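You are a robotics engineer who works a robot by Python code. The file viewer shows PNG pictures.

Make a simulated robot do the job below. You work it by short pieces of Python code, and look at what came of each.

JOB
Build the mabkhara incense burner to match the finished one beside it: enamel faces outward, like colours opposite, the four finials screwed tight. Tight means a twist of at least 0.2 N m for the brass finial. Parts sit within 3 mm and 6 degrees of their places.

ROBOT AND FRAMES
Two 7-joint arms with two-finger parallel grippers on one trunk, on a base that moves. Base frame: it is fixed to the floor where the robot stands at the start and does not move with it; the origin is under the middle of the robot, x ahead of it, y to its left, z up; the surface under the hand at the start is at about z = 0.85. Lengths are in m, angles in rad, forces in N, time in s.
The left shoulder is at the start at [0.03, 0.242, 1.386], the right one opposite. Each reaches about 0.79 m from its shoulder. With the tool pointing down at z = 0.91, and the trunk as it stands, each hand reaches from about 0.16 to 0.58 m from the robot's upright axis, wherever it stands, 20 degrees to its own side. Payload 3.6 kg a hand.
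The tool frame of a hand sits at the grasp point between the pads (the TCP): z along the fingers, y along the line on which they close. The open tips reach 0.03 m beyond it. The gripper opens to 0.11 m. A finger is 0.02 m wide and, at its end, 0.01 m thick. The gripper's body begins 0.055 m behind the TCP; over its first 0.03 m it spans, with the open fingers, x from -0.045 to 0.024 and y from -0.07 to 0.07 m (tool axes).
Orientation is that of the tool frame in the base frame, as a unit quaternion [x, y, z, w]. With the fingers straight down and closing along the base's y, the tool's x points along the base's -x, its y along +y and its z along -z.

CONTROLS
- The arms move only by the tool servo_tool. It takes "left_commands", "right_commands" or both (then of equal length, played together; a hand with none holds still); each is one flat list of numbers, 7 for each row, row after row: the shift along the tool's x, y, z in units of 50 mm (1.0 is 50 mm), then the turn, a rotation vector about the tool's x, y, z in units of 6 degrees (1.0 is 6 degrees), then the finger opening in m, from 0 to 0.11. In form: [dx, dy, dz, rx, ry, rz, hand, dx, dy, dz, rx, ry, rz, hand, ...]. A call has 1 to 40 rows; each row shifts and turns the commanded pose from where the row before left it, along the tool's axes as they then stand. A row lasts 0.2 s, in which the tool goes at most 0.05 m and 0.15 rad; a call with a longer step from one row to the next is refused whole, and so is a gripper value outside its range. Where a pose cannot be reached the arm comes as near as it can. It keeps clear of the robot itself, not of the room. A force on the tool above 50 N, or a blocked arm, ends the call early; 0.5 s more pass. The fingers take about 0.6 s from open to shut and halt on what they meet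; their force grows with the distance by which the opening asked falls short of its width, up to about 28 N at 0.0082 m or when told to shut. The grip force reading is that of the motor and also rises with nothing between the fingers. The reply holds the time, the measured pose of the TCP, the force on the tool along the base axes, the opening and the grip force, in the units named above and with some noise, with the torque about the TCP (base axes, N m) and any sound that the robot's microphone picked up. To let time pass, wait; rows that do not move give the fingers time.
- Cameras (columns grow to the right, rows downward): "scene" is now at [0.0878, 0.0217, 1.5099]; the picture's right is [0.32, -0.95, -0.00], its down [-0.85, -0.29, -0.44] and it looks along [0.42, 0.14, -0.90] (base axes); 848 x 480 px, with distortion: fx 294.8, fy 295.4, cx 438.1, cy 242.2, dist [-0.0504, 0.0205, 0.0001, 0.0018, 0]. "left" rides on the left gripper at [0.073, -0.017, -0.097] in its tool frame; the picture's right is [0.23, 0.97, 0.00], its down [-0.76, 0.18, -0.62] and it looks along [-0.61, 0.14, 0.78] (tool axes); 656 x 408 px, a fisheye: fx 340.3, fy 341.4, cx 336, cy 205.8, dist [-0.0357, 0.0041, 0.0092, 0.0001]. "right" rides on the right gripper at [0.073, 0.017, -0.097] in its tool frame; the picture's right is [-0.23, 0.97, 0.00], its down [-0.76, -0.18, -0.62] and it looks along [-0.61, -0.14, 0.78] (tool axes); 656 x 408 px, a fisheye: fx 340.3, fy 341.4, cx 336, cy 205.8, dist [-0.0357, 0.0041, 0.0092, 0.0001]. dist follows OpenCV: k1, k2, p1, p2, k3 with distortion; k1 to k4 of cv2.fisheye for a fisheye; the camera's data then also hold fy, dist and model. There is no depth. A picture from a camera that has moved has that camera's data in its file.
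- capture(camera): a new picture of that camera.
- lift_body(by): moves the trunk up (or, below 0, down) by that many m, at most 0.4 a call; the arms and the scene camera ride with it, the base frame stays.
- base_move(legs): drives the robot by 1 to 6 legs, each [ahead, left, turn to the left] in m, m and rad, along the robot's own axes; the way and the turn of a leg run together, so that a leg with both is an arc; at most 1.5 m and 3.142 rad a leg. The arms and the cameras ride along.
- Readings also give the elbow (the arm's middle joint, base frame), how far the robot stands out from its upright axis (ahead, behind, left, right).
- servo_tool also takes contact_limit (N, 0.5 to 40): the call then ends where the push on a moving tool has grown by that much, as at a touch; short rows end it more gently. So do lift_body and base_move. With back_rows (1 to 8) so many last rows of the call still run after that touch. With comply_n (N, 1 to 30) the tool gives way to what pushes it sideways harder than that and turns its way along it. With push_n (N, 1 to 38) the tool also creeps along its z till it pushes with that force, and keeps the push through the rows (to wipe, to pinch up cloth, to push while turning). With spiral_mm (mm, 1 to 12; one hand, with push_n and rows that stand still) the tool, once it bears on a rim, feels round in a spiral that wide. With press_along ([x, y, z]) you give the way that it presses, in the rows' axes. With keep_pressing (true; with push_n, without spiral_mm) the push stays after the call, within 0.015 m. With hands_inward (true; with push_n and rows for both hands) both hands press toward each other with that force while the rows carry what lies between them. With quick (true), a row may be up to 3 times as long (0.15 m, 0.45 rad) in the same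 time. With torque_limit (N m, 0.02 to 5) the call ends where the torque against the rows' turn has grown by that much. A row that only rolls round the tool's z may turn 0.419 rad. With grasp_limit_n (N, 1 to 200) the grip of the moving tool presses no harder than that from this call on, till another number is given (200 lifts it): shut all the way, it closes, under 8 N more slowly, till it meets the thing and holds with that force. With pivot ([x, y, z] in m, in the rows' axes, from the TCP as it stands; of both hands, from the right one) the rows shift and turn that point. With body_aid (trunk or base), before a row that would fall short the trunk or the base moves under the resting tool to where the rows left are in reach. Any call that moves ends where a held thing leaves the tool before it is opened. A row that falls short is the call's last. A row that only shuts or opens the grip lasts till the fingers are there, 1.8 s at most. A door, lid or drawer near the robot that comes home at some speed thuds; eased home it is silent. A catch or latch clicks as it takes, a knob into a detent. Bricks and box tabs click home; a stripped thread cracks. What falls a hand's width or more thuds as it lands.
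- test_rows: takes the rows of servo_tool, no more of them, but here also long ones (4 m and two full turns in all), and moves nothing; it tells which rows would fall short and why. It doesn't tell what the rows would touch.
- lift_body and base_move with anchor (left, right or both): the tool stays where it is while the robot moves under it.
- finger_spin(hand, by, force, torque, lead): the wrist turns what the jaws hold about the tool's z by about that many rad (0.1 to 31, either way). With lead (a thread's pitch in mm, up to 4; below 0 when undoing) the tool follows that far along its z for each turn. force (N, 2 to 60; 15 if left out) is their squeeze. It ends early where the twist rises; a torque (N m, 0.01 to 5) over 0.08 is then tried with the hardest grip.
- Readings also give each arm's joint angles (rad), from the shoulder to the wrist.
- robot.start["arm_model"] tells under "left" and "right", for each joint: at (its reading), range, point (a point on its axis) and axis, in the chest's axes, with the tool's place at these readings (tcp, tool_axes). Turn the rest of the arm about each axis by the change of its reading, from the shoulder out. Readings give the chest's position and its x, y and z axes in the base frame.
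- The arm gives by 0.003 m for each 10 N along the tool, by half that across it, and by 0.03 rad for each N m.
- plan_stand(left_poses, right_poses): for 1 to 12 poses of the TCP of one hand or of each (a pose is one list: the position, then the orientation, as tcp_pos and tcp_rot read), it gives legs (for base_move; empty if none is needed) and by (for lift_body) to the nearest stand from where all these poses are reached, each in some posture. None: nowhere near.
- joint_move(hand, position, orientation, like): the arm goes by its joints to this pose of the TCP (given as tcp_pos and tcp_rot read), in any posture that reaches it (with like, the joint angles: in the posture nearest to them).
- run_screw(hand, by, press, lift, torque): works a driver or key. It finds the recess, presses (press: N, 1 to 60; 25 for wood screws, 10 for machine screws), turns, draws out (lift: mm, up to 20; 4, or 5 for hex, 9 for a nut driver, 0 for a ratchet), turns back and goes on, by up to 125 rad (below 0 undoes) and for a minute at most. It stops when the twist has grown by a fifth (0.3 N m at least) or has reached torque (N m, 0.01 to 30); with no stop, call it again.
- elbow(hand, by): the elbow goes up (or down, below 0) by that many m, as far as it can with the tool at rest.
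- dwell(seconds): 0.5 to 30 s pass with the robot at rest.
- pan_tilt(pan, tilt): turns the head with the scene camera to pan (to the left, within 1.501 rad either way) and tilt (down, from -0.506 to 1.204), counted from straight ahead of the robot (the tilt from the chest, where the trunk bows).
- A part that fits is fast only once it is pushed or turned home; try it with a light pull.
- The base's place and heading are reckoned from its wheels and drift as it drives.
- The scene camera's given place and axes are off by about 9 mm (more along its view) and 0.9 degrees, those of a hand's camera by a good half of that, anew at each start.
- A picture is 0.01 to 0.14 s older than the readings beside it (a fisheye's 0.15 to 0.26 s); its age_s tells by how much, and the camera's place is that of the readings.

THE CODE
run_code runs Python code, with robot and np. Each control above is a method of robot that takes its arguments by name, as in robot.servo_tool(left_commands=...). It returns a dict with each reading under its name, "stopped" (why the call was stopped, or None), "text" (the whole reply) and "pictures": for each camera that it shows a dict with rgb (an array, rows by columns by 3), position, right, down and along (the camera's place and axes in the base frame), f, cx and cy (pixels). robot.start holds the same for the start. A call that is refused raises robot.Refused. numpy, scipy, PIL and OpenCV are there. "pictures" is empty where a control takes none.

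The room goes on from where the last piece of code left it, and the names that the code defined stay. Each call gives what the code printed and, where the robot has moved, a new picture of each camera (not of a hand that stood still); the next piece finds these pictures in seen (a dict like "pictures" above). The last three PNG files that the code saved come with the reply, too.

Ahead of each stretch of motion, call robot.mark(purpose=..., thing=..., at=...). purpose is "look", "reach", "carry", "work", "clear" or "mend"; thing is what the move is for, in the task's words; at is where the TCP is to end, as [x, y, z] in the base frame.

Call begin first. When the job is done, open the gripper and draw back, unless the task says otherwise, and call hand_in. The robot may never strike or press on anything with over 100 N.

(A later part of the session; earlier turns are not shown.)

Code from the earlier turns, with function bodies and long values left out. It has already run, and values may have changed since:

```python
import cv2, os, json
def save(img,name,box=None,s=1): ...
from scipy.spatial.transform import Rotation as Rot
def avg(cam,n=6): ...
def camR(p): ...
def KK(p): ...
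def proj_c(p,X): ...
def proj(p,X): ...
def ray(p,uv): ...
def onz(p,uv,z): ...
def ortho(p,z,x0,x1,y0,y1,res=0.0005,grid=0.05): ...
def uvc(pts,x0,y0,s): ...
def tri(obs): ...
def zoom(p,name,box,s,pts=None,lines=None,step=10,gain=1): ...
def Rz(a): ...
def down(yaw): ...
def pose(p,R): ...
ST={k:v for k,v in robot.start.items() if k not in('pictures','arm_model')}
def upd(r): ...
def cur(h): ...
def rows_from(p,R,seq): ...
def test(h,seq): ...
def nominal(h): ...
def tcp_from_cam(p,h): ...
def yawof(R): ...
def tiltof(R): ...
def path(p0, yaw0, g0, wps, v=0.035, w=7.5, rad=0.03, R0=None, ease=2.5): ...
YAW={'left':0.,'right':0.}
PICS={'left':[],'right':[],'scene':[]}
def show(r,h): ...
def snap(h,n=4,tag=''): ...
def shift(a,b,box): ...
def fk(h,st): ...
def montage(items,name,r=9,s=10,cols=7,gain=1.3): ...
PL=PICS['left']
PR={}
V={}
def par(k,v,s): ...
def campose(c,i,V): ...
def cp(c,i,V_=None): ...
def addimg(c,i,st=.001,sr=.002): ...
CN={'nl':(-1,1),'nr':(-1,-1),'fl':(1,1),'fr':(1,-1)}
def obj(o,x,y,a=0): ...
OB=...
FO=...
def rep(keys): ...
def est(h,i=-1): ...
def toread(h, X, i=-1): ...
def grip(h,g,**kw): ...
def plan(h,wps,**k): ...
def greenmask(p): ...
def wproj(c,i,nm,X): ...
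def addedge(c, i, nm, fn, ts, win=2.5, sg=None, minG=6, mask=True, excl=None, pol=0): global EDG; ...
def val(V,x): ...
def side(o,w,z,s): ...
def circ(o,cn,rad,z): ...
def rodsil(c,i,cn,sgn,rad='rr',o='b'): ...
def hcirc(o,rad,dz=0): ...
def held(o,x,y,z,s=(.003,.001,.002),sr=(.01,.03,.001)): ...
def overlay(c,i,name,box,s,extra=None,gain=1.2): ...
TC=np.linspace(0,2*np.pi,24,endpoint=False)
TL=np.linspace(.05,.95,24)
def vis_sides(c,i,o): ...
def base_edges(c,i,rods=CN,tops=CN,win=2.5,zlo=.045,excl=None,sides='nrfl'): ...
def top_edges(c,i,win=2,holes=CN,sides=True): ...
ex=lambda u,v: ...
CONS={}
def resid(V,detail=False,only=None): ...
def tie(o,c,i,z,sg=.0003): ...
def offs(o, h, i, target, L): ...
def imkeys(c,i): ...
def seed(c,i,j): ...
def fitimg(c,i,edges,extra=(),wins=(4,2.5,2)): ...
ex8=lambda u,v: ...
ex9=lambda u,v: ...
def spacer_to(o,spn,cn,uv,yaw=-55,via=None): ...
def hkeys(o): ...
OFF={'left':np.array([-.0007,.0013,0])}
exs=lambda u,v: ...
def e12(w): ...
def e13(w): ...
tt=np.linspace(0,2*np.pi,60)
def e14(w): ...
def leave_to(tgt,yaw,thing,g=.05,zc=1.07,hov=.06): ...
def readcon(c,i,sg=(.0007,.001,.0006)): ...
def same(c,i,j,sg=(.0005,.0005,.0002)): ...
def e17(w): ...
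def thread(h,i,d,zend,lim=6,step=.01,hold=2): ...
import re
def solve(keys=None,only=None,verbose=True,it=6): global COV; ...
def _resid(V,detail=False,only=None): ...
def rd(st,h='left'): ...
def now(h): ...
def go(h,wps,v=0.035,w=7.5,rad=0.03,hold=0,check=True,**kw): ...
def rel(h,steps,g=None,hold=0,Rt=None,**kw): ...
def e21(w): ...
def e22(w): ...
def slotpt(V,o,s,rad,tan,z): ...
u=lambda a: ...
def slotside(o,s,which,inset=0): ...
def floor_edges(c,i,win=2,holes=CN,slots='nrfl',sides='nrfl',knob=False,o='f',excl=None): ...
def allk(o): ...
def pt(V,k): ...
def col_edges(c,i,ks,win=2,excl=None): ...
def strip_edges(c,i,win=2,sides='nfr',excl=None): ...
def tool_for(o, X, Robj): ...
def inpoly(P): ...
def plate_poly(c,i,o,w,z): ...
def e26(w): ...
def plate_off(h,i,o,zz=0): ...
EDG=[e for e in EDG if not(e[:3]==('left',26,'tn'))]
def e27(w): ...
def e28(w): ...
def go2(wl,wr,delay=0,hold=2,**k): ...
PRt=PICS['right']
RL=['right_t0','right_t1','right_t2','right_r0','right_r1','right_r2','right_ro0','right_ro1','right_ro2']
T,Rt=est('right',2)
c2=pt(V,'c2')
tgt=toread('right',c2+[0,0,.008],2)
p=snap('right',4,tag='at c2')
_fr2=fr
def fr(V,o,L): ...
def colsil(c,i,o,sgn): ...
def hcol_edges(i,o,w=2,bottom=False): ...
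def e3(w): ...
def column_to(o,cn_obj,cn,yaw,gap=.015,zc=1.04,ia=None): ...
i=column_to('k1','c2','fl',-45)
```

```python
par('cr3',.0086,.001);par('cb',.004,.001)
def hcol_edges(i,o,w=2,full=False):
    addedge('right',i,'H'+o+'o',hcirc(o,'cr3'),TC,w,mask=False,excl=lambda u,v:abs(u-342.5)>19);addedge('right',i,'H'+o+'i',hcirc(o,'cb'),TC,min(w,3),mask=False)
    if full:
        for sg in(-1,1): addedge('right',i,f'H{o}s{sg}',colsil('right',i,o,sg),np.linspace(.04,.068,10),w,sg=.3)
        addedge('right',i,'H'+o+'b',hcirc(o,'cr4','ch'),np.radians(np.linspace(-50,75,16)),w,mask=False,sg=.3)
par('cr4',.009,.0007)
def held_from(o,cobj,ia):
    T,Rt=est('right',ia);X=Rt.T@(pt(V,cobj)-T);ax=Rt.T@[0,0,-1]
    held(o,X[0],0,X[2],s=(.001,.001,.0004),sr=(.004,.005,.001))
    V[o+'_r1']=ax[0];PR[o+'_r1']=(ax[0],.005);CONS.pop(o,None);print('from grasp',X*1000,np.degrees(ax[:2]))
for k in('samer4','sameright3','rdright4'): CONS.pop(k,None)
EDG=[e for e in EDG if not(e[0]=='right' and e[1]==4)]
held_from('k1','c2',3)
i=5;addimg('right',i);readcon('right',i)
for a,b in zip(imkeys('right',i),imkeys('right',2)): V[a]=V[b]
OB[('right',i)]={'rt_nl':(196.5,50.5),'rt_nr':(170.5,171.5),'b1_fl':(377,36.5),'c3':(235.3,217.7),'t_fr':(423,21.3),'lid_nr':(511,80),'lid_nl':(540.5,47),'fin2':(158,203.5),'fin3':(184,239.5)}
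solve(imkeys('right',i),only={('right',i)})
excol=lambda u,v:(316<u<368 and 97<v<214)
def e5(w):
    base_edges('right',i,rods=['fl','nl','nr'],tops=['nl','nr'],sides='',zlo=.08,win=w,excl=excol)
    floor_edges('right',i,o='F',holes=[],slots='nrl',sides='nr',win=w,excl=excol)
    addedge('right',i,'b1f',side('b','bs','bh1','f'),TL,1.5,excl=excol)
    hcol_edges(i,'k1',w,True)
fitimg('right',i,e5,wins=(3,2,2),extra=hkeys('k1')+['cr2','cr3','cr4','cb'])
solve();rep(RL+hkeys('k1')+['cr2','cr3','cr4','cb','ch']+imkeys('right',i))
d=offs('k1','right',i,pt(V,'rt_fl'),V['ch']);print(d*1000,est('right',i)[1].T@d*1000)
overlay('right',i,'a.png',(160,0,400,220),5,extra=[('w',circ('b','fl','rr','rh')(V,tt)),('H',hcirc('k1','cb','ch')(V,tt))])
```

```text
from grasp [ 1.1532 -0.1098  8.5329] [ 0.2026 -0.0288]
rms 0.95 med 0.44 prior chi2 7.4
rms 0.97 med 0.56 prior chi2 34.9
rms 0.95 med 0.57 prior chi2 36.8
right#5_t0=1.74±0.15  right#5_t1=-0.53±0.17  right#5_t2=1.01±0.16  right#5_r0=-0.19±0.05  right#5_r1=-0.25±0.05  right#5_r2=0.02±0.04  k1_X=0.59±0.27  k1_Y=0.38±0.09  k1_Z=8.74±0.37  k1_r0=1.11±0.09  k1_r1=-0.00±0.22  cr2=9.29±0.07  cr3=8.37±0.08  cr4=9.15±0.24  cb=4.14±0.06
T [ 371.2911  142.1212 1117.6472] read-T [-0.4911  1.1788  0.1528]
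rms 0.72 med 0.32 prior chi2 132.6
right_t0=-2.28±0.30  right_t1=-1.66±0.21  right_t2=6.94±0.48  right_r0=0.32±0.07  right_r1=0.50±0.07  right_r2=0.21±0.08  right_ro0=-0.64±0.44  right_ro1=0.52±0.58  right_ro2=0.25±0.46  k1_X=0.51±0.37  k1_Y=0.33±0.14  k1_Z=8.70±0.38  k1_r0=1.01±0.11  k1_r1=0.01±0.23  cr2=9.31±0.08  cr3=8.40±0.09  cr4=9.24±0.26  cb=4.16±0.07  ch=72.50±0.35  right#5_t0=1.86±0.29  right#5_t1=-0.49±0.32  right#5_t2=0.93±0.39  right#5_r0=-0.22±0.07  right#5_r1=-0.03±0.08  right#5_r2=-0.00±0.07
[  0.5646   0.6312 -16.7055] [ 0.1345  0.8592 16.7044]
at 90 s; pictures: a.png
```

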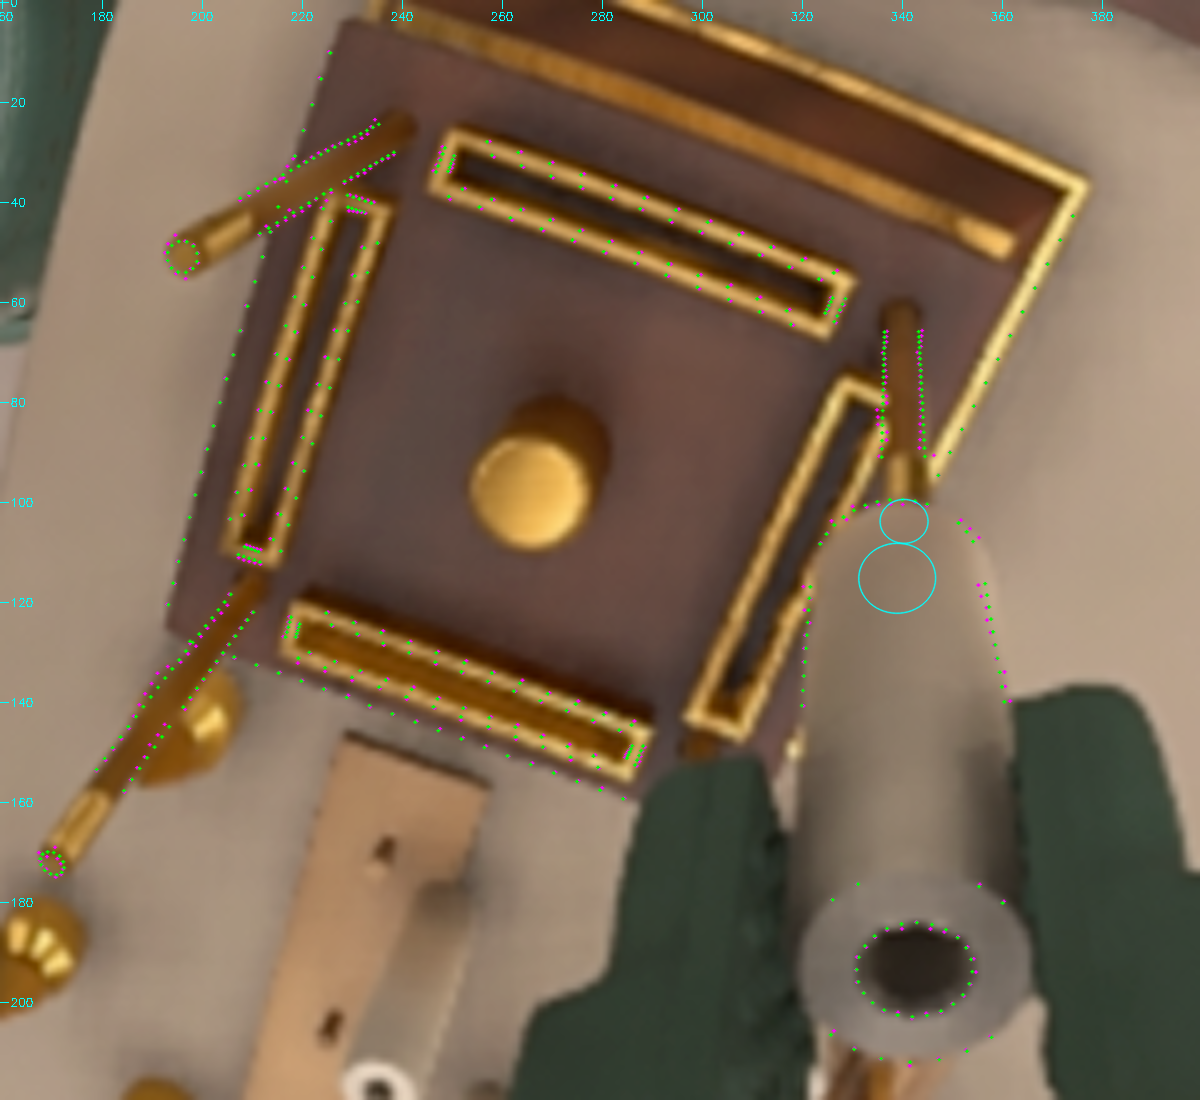

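```python
def enh(p,box,s,lo=None,hi=None):
    x0,y0,x1,y1=box;im=p['rgb'][y0:y1,x0:x1].astype(float)
    lo=np.percentile(im,20,axis=(0,1));hi=np.percentile(im,99,axis=(0,1))
    im=np.clip((im-lo)/(hi-lo),0,1)*255
    im=cv2.resize(im.astype(np.uint8),None,fx=s,fy=s,interpolation=cv2.INTER_CUBIC).copy()
    for x in range(-(-x0//10)*10,x1,10):
        c=int((x-x0+.5)*s);cv2.line(im,(c,0),(c,12),(0,255,255),1);cv2.putText(im,str(x),(c-12,24),0,.4,(0,255,255),1)
    for y in range(-(-y0//10)*10,y1,10):
        c=int((y-y0+.5)*s);cv2.line(im,(0,c),(12,c),(0,255,255),1);cv2.putText(im,str(y),(14,c+4),0,.4,(0,255,255),1)
    return im
save(np.hstack([enh(PRt[k],(314,88,370,150),8) for k in(3,4,5)]),'a.png')
import matplotlib;matplotlib.use('Agg');import matplotlib.pyplot as plt
fig,ax=plt.subplots(3,1,figsize=(11,9))
for a,v in zip(ax,(112,122,132)):
    for k in(3,4,5): a.plot(np.arange(314,370),PRt[k]['rgb'][v-2:v+3,314:370].astype(float).mean((0,2)),'.-',label=str(k))
    a.grid();a.legend();a.set_title(str(v))
plt.tight_layout();plt.savefig('b.png');plt.close()
print(proj(cp('right',3),[fr(V,'c2',[0,0,z])[0] for z in(0,.01,.02,V['ch'])]))
print(wproj('right',5,'H',np.array([[.0008,.0002,.0085+V['ch']-z] for z in(0,.01,.02,V['ch'])])))
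```

```text
Traceback (most recent call last):
  File "code55", line 13, in <module>
    import matplotlib;matplotlib.use('Agg');import matplotlib.pyplot as plt
    ^^^^^^^^^^^^^^^^^
ModuleNotFoundError: No module named 'matplotlib'
at 90 s; pictures: a.png
```

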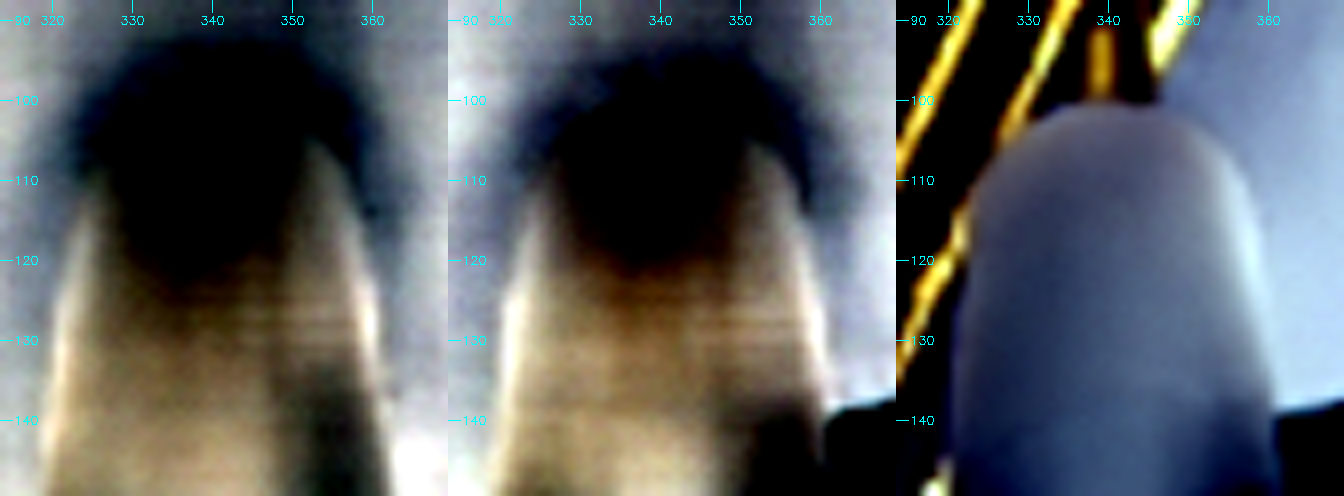

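```python
print(proj(cp('right',3),[fr(V,'c2',[0,0,z])[0] for z in(0,.01,.02,V['ch'])]))
def drop(c,i,*names):
    global EDG
    EDG=[e for e in EDG if not(e[0]==c and e[1]==i and any(e[2].startswith(n) for n in names))]
def colmid(i,o,u,zz=.0605,sg=.35):
    f=lambda V:np.array([[0,0,zz]])@Rot.from_rotvec([V[o+'_r0'],V[o+'_r1'],0]).as_matrix().T+[V[o+'_X'],V[o+'_Y'],V[o+'_Z']]
    drop('right',i,'H'+o+'mid');EDG.append(('right',i,'H'+o+'mid',f,np.array([[u,125.]]),np.array([[1.,0]]),sg))
drop('right',5,'Hk1s','Hk1b');addedge('right',5,'Hk1b',hcirc('k1','cr4','ch'),np.radians(np.linspace(-55,25,12)),2,mask=False,sg=.3);colmid(5,'k1',340.6)
print(wproj('right',5,'H',EDG[-1][3](V)))
solve(hkeys('k1')+['cr4']+imkeys('right',5),only={('right',5)});rep(hkeys('k1')+['cr4'])
d=offs('k1','right',5,pt(V,'rt_fl'),V['ch']);print(d*1000,est('right',5)[1].T@d*1000)
print([(x[2],x[3]) for x in resid(V,True,only={('right',5)}) if x[2][:3] in('rod','rto','Hk1')])
```

```text
[[340.2481 113.8831]
 [340.3271 121.3337]
 [340.4126 129.6099]
 [340.9941 193.1053]]
[[339.3524 124.1646]]
rms 0.83 med 0.45 prior chi2 18.1
k1_X=0.46±0.24  k1_Y=0.35±0.08  k1_Z=8.76±0.33  k1_r0=0.62±0.12  k1_r1=-0.15±0.22  cr4=9.33±0.27
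[  0.0262   0.4472 -16.6454] [ 0.3851  0.3486 16.6433]
[('rodfl-1', array([ 0.1402,  0.5911, 20.    ])), ('rodfl1', array([-0.1138,  0.6062, 20.    ])), ('rodnl-1', array([-0.0246,  0.7305, 20.    ])), ('rodnl1', array([ 0.4051,  0.3639, 19.    ])), ('rodnr-1', array([-0.0067,  0.8328, 20.    ])), ('rodnr1', array([-0.1707,  0.4428, 19.    ])), ('rtopnl', array([-0.3986,  0.4775, 12.    ])), ('rtopnr', array([ 0.0188,  0.5628, 12.    ])), ('Hk1o', array([-0.0239,  0.4451, 11.    ])), ('Hk1i', array([-0.0273,  0.427 , 24.    ])), ('Hk1b', array([ 0.0766,  0.8208, 12.    ])), ('Hk1mid', array([-0.3313,  0.    ,  1.    ]))]
at 90 s; pictures: none, as the robot has not moved
```

```python
def thread2(h,d,depth,lim=7,over=.003):
    gap=-d[2];a=gap-.002;p0=cur(h)[0]
    steps=[[d[0],d[1],-a*.3],[0,0,-a*.35],[0,0,-a*.35],[0,0,-.002],[0,0,-.003]]+[[0,0,-.004]]*4
    rest=depth-.019-.003;n=int(np.ceil(rest/.01));steps+=[[0,0,-rest/n]]*n+[[0,0,-.002]]*int(round((.003+over)/.002))
    r=rel(h,steps,contact_limit=lim,hold=1)
    m=(cur(h)[0]-p0);print('moved',m*1000,'to seat',(gap+depth)*1000,'left over',(gap+depth+m[2])*1000);return r
DEP=V['rh']-V['Fz']-V['ft']
r=thread2('right',d*[1,.8,1],DEP)
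p=snap('right',4,tag='k1 down')
zoom(p,'a.png',(100,0,560,320),3,step=20,gain=1.2)
```

```text
t 96.5 stop stopped in row 21 (right hand): the force on the tool changed by as much as was asked; the commanded pose now lies on the row's line, as far along as the tool got | pos [0.3703, 0.144, 1.0071] F [0.7, 0.8, 1.5] T [0.01, -0.05, 0.0] w 0.0187 gf 27.6 j7 -1.393
    ["right joints allow a turn about the tool's z of: [4.538, -1.745]", "stopped in row 21 (right hand): the force on the tool changed by as much as was asked; the commanded pose now lies on the row's line, as far along as the tool got"]
moved [  -0.5    0.7 -110.7] to seat 112.20253982924854 left over 1.5025398292487364
right 6 k1 down camTCP [0.3689 0.1444 1.0058] read-cam mm [ 1.3571 -0.4378  1.348 ] yaw -44.90 tilt [ 0.1718 -0.1192]
at 97 s; pictures: scene, right, a.png
```

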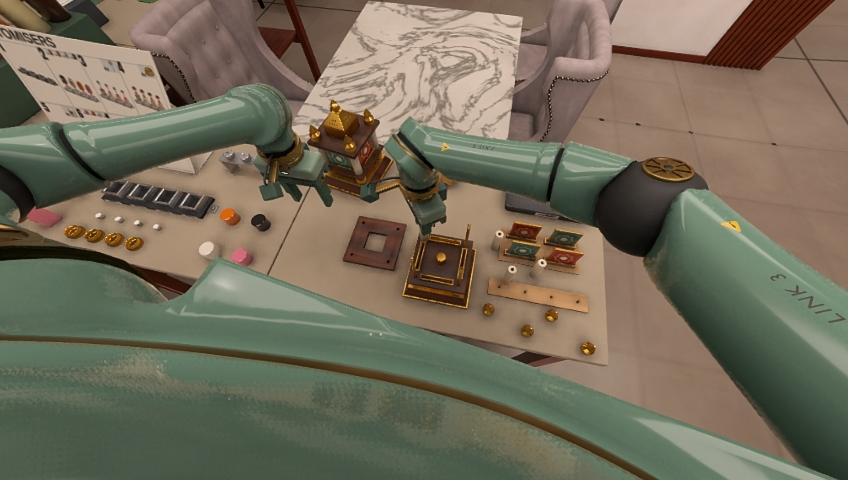

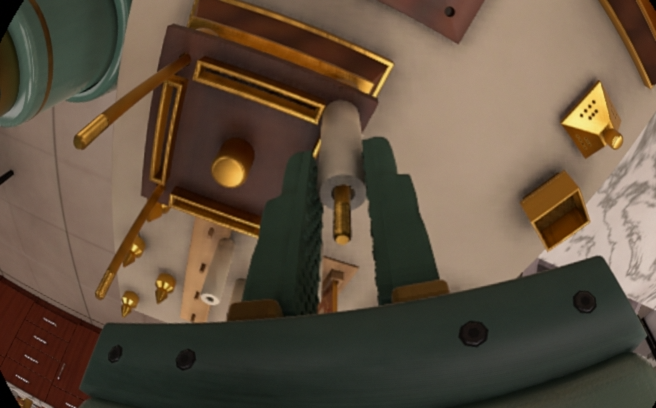

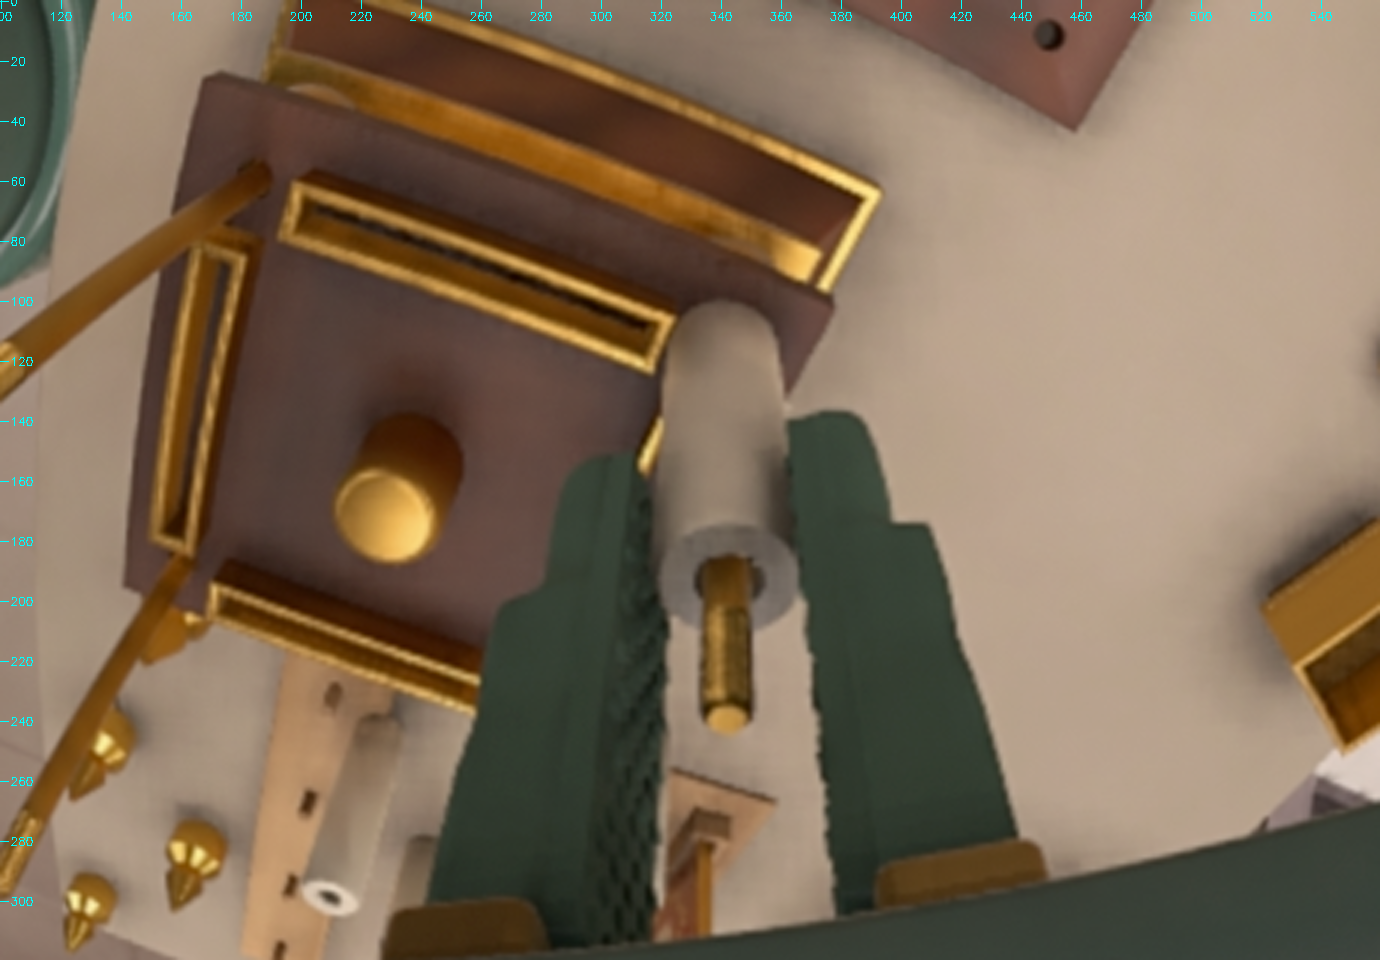

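```python
zoom(PL[28],'a.png',(20,90,190,215),8,gain=1.2)
zoom(PRt[0],'b.png',(250,0,440,115),7,gain=1.2)
zoom(PRt[2],'c.png',(280,120,450,310),6,gain=1.2)
```

```text
at 97 s; pictures: a.png, b.png, c.png
```

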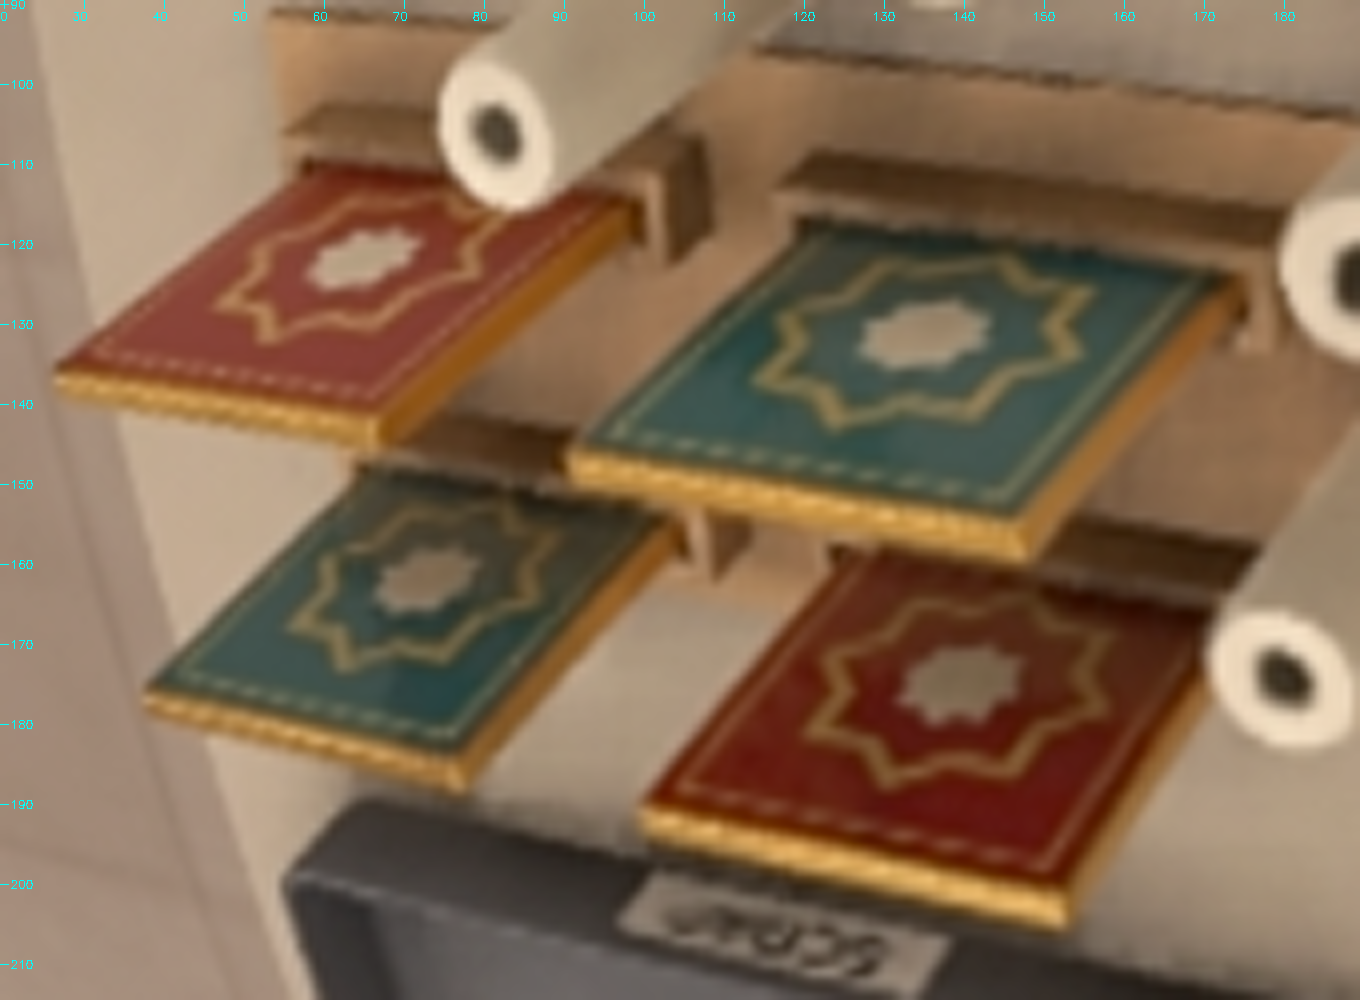

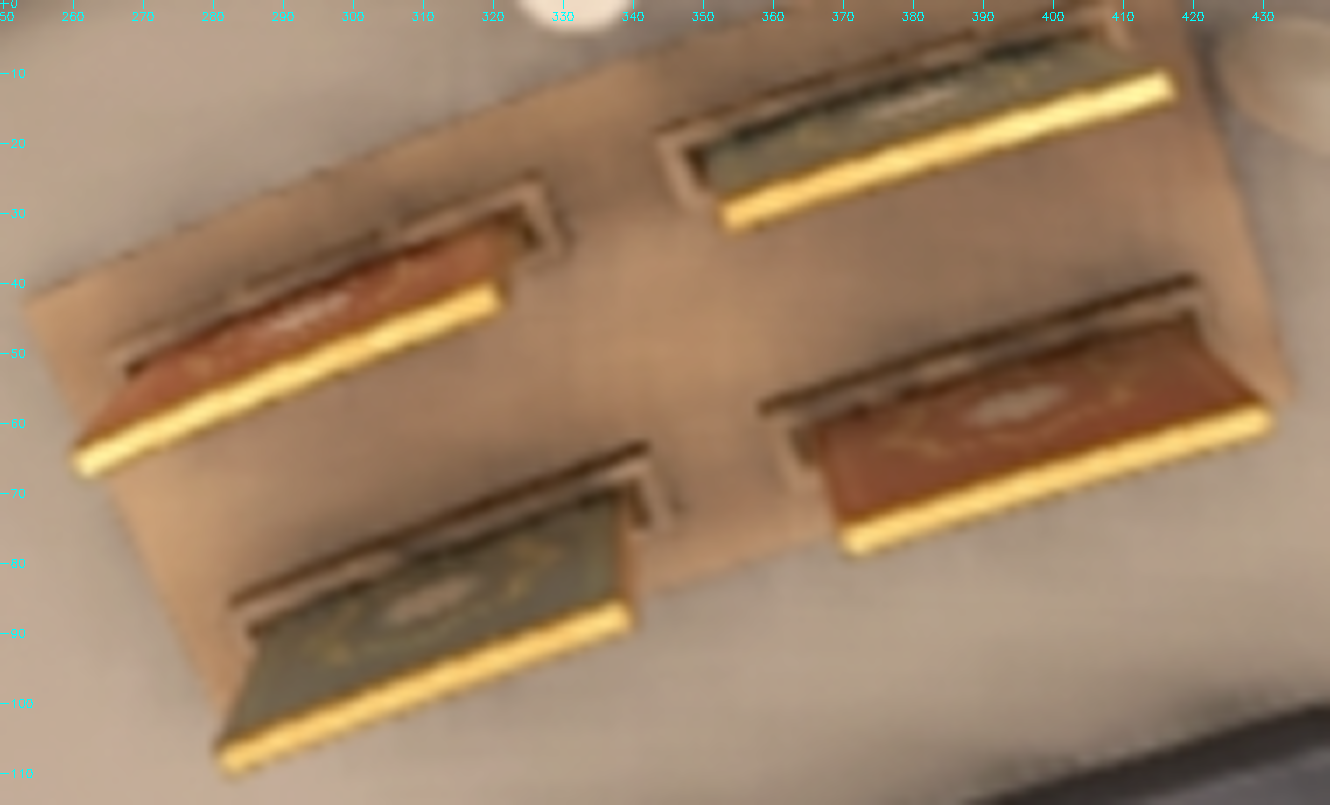

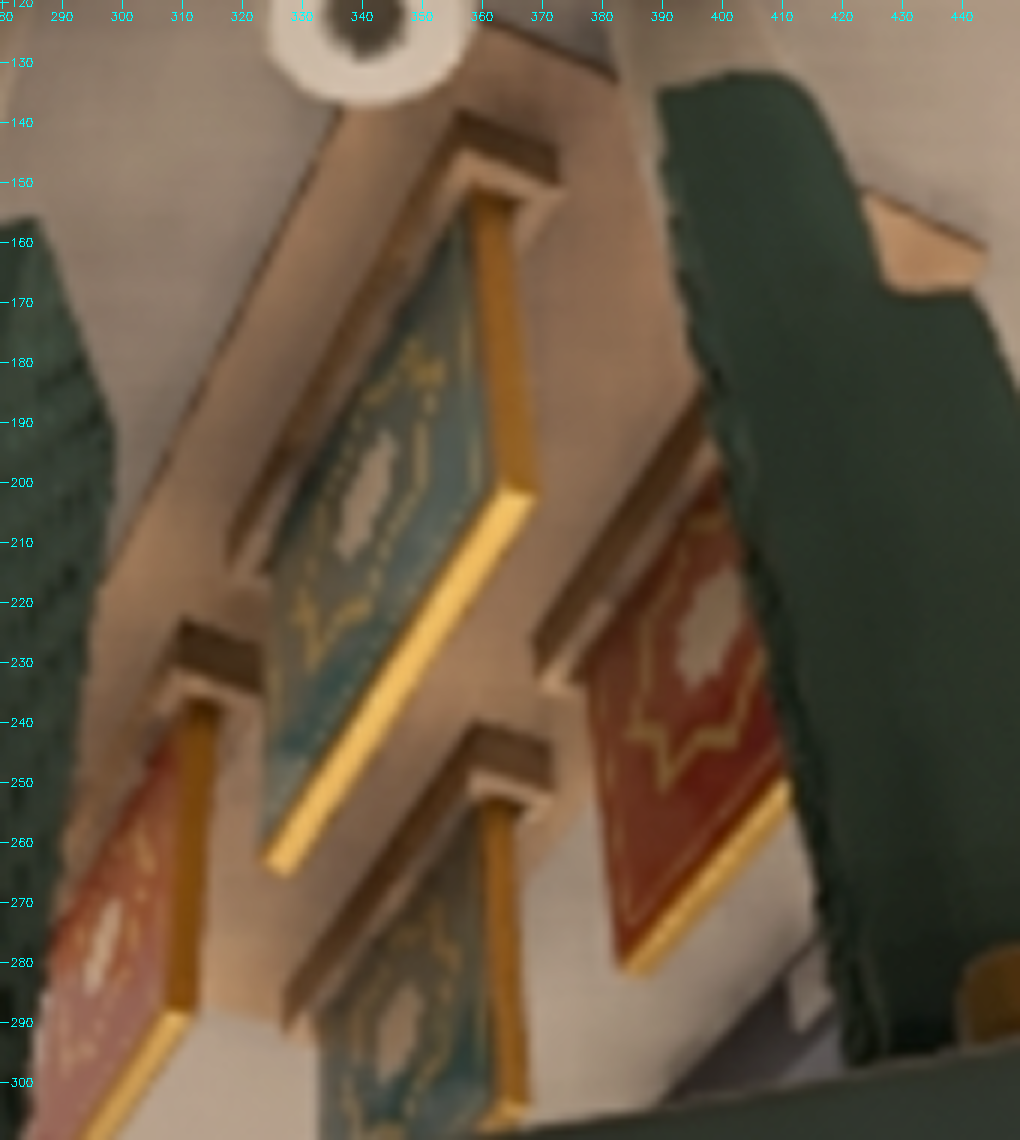

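```python
for k,(x,y) in enumerate([(.425,-.075),(.437,-.165),(.475,-.068),(.487,-.158)]): obj(f'p{k+1}',x,y,7.3)
par('pw',.032,.003);par('pth',.0025,.001);par('ph',.075,.005)
_pt3=pt
def pt(V,k):
    if re.fullmatch(r'p\d_..',k): s=CN[k[3:]];return fr(V,k[:2],[s[0]*V['pth'],s[1]*V['pw'],V['ph']])[0]
    return _pt3(V,k)
def addp(key,x0,y0,s,D):
    OB.setdefault(key,{})
    for o,cs in D.items():
        for c,v in cs.items(): OB[key][o+'_'+c]=tuple(uvc(v,x0,y0,s)[0])
addp(('left',28),20,90,8,{'p1':dict(nr=(565,452),fr=(572,482),nl=(1025,523),fl=(1030,563)),'p2':dict(nr=(52,368),fr=(58,390),nl=(378,418),fl=(380,447)),'p3':dict(nr=(638,805),fr=(645,835),nl=(1068,895),fl=(1072,930)),'p4':dict(nr=(142,690),fr=(148,713),nl=(465,765),fl=(468,793))})
addp(('right',0),250,0,7,{'p1':dict(nr=(718,203),fr=(727,233),nl=(1167,70),fl=(1175,100)),'p2':dict(nr=(72,453),fr=(85,480),nl=(492,280),fl=(502,308)),'p3':dict(nr=(840,528),fr=(850,556),nl=(1266,403),fl=(1273,431)),'p4':dict(nr=(216,748),fr=(228,775),nl=(622,600),fl=(633,628))})
addp(('right',2),280,120,6,{'p1':dict(nl=(502,487),fl=(537,497),nr=(262,862),fr=(287,878)),'p2':dict(nl=(166,1008),fl=(194,1017)),'p3':dict(nr=(620,965),fr=(642,979)),'p4':dict(nl=(502,1100),fl=(530,1108))})
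par('ch',.0738,.0004)
solve();rep([f'p{k}_{a}' for k in(1,2,3,4) for a in'xya']+['pw','pth','ph','ch','c1_x','c1_y','c3_x','c3_y','c4_x','c4_y'])
# clearance model
def boxd(P,lo,hi): 
    q=np.maximum(np.array(lo)-P,P-np.array(hi));return np.linalg.norm(np.maximum(q,0),axis=1)+np.minimum(q.max(1),0)
def hand_clear(h,T,R,g,obs):
    sg=1 if h=='right' else -1
    B={'tip+':([-.01,g/2,.006],[.01,g/2+.012,.03]),'tip-':([-.01,-g/2-.012,.006],[.01,-g/2,.03]),'fin+':([-.011,g/2,-.055],[.011,g/2+.02,.008]),'fin-':([-.011,-g/2-.02,-.055],[.011,-g/2,.008]),
       'body':([-.045,-.07,-.085],[.024,.07,-.055]),'upper':([-.047,-.07,-.16],[.032,.07,-.085]),'cam':([.056,sg*.017-.02,-.13],[.105,sg*.017+.02,-.076])}
    out=[]
    for nm,(P,r) in obs.items():
        L=(P-T)@R
        for b,(lo,hi) in B.items(): out.append((boxd(L,lo,hi).min()-r,nm,b))
    return sorted(out)
def vline(o,L,z0,z1,r): return np.array([fr(V,o,[L[0],L[1],z])[0] for z in np.linspace(z0,z1,30)]),r
def obstacles(cols=(),pans=(),fins=(1,2,3,4)):
    O={'rod'+k:vline('b',np.array(s)*V['a'],.04,V['rh']-.002,.003) for k,s in CN.items()}
    O['floor']=(np.vstack([side('F','fs','ft',s)(V,np.linspace(0,1,40)) for s in'nrfl']),0)
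    O['slots']=(np.vstack([slotside('F',s,'o')(V,np.linspace(0,1,30)) for s in'nrfl']),0)
    for c in cols: O[c]=vline(c,(0,0),0,V['ch']-.004,.0098)
    for c in pans: O[c]=(np.vstack([vline(c,(0,y),0,V['ph']-.002,0)[0] for y in np.linspace(-.03,.03,15)]),.003)
    for k in fins: O[f'fin{k}']=vline(f'fin{k}',(0,0),0,.03,.012)
    return O
for c,others in(('c1',['c3','c4']),('c3',['c4']),('c4',[])):
    O=obstacles(others,['p1','p2','p3','p4']);T=pt(V,c)+[0,0,.008]
    print(c,[(y,round(hand_clear('right',T,down(y),.034,O)[0][0]*1000),hand_clear('right',T,down(y),.034,O)[0][1]) for y in range(-150,40,15)])
```

```text
rms 0.72 med 0.32 prior chi2 127.2
p1_x=432.85±0.42  p1_y=-76.84±0.40  p1_a=7.29±0.28  p2_x=444.65±0.50  p2_y=-170.86±0.54  p2_a=7.26±0.38  p3_x=482.11±0.49  p3_y=-70.24±0.42  p3_a=7.19±0.40  p4_x=494.12±0.56  p4_y=-164.36±0.54  p4_a=7.00±0.41  pw=31.62±0.12  pth=2.09±0.09  ph=73.25±0.42  ch=73.07±0.26  c1_x=436.52±0.35  c1_y=-13.54±0.32  c3_x=360.76±0.32  c3_y=-62.64±0.33  c4_x=397.77±0.37  c4_y=-117.80±0.40
c1 [(-150, 9, 'p1'), (-135, 9, 'p3'), (-120, 6, 'rodfr'), (-105, 8, 'p3'), (-90, 14, 'p3'), (-75, 17, 'p1'), (-60, 8, 'rodfr'), (-45, -13, 'rodfr'), (-30, -11, 'rodfr'), (-15, -1, 'p1'), (0, -1, 'p1'), (15, 2, 'p1'), (30, 9, 'p1')]
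c3 [(-150, 20, 'c4'), (-135, 19, 'c4'), (-120, 20, 'c4'), (-105, 9, 'rodfr'), (-90, 6, 'rodfr'), (-75, 11, 'rodfr'), (-60, 16, 'rodnr'), (-45, 13, 'rodnr'), (-30, 15, 'rodnr'), (-15, 30, 'c4'), (0, 22, 'c4'), (15, 18, 'c4'), (30, 20, 'c4')]
c4 [(-150, 13, 'p2'), (-135, 8, 'p2'), (-120, 9, 'p2'), (-105, 7, 'p1'), (-90, 0, 'p1'), (-75, 1, 'p1'), (-60, 0, 'p1'), (-45, 1, 'p1'), (-30, 6, 'p1'), (-15, 13, 'p1'), (0, 21, 'p1'), (15, 21, 'p2'), (30, 13, 'p2')]
at 97 s; pictures: none, as the robot has not moved
```

```python
def next_pick(tgt,yaw,thing,last,g=.034,gopen=.034,zc=1.065,hov=.06):
    p0=cur('right')[0]
    robot.mark(purpose='clear',thing=last,at=[float(p0[0]),float(p0[1]),zc])
    grip('right',gopen)
    robot.mark(purpose='reach',thing=thing,at=list(map(float,tgt)))
    y0=YAW['right']
    return go('right',[(np.r_[p0[:2],zc+.01],y0,gopen),(np.r_[tgt[:2],zc+.01],yaw,g),(tgt,yaw,g)],hold=2,rad=.035,v=.035)
OFF['right']=np.array([V['right_ro0'],V['right_ro1'],V['right_ro2']]);print(OFF)
next_pick(pt(V,'c1')+[0,0,.008]+OFF['right'],-80,'second white column','white column')
p=snap('right',4,tag='at c1')
zoom(p,'a.png',(130,0,560,320),3,step=20,gain=1.3)
```

```text
{'left': array([-0.0007,  0.0013,  0.    ]), 'right': array([-0.0006,  0.0005,  0.0003])}
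t 97.1 stop None | pos [0.3706, 0.1443, 1.0066] F [-0.2, -0.2, 0.3] T [0.02, -0.02, 0.02] w 0.0335 gf 0.0 j7 -1.395
    ['left_mean force: [0.18, -0.13, -0.43]', 'right_mean force: [0.05, -0.08, 0.6]', "right joints allow a turn about the tool's z of: [4.538, -1.745]"]
t 100.3 stop None | pos [0.4362, -0.0139, 0.9331] F [0.5, 0.4, 0.4] T [0.0, -0.01, 0.02] w 0.0335 gf 0.0 j7 -0.99
    ['left_mean force: [0.32, -0.08, 0.18]', 'right_mean force: [0.46, 0.45, 0.21]', "right joints allow a turn about the tool's z of: [4.189, -2.094]"]
right 7 at c1 camTCP [ 0.4333 -0.0133  0.9324] read-cam mm [ 2.8943 -0.5572  0.6804] yaw -80.02 tilt [ 0.0583 -0.0946]
at 100 s; pictures: scene, right, a.png
```

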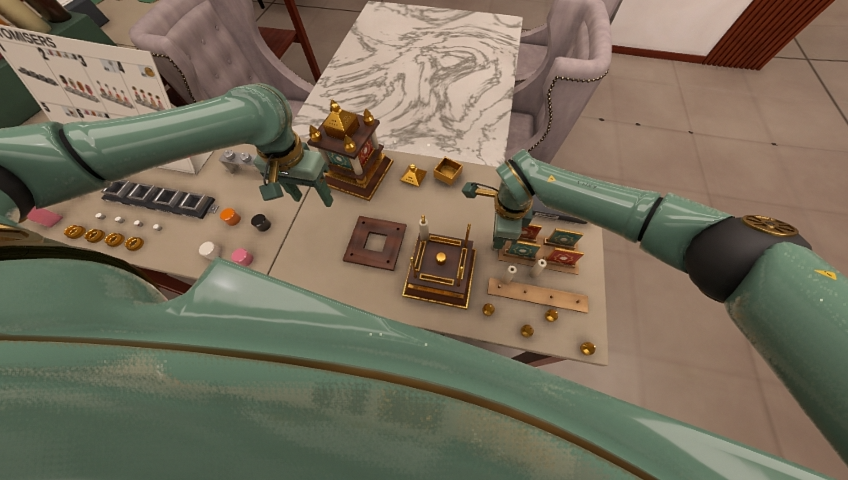

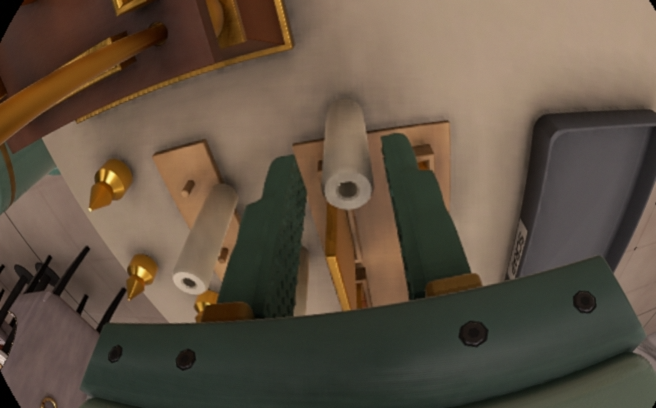

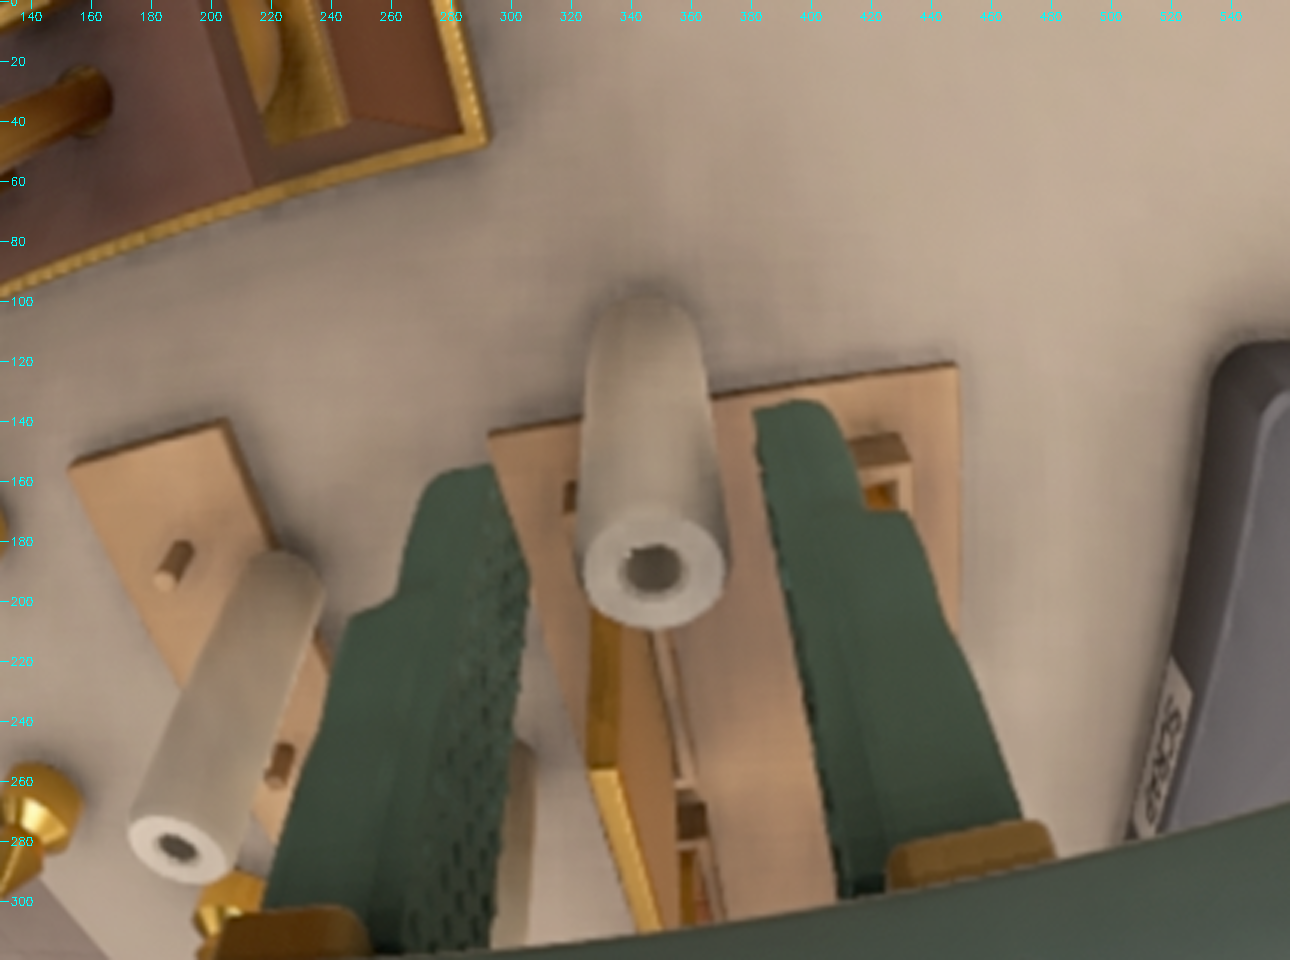

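```python
def addimgR(i): addimg('right',i,.0016,.002);readcon('right',i)
for k in(0,2,3,5): addimgR(k)
i=7;addimgR(i);V[f'right#{i}_t0']=.002
OB[('right',i)]={'c1':(347,189.3),'c3':(188.7,282),'strip_nl':(152,155.5),'strip_fl':(204,141),'b_fr':(293.3,46),'fin1':(89.5,209.5),'fin2':(128,299.5),'p1_nl':(325.3,256),'p1_fl':(335.3,255.5)}
solve(imkeys('right',i),only={('right',i)});rep(imkeys('right',i));print([(x[2],x[3]) for x in resid(V,True,only={('right',i)})])
def column_to(o,cn_obj,cn,yaw,gap=.015):
    ia=len(PRt)-1
    grip('right',0.0);w=ST['right_gripper_width'];assert 0.016<w<0.021,w
    held_from(o,cn_obj,ia);V[o+'_Y']=.0003;PR[o+'_r0']=(.008,.006);V[o+'_r0']=.008
    tgt=pt(V,'rt_'+cn)+[0,0,gap]-down(yaw)@[V[o+'_X'],-.0003,V[o+'_Z']+V['ch']]+OFF['right']
    robot.mark(purpose='carry',thing='white column',at=[float(tgt[0]),float(tgt[1]),1.006])
    p0=cur('right')[0];dd=tgt-p0;dd[2]=0;L=np.linalg.norm(dd);u=dd/L
    wps=[(np.r_[p0[:2],tgt[2]+.012],YAW['right'],0),(tgt+[0,0,.008]-u*.02,yaw,0),(tgt,yaw,0)]
    go('right',wps,rad=.03,hold=2)
    p=snap('right',6,tag='over '+cn);return len(PRt)-1
i=column_to('k2','c1','nl',-45)
zoom(PRt[i],'a.png',(150,0,560,300),3,step=20,gain=1.2)
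save(enh(PRt[i],(314,88,370,150),8),'b.png')
```

```text
rms 3.0 med 1.12 prior chi2 4.4
right#7_t0=1.75±0.15  right#7_t1=-2.01±0.29  right#7_t2=-0.45±0.31  right#7_r0=0.03±0.10  right#7_r1=-0.07±0.09  right#7_r2=0.12±0.09
[('c1', array([-1.3709,  2.5721])), ('c3', array([ 6.5572, -1.2963])), ('strip_nl', array([ 0.5128, -0.1705])), ('strip_fl', array([-0.8563,  0.8178])), ('b_fr', array([ 2.3384, -1.7784])), ('fin1', array([0.3616, 0.6685])), ('fin2', array([0.3666, 0.3137])), ('p1_nl', array([-0.0131,  0.0404])), ('p1_fl', array([-0.1735, -0.6696]))]
t 101.0 stop None | pos [0.4367, -0.0137, 0.932] F [0.6, -0.1, 1.0] T [0.01, -0.02, 0.02] w 0.0186 gf 27.8 j7 -0.99
    ['left_mean force: [0.05, -0.19, -0.04]', 'right_mean force: [0.2, -0.09, 0.29]', "right joints allow a turn about the tool's z of: [4.189, -2.094]"]
from grasp [1.5327 1.7427 7.8525] [ 0.0871 -0.1178]
t 104.3 stop None | pos [0.2786, 0.1308, 1.1148] F [0.6, -0.2, 0.0] T [-0.01, 0.02, 0.02] w 0.0186 gf 28.5 j7 -1.054
    ['left_mean force: [0.25, -0.15, 0.49]', 'right_mean force: [0.17, 0.06, -0.44]', "right joints allow a turn about the tool's z of: [4.363, -2.094]"]
right 8 over nl camTCP [0.2781 0.1323 1.1157] read-cam mm [ 0.4756 -1.5101 -0.8896] yaw -45.19 tilt [0.2901 0.0995]
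at 104 s; pictures: scene, right, a.png, b.png
```

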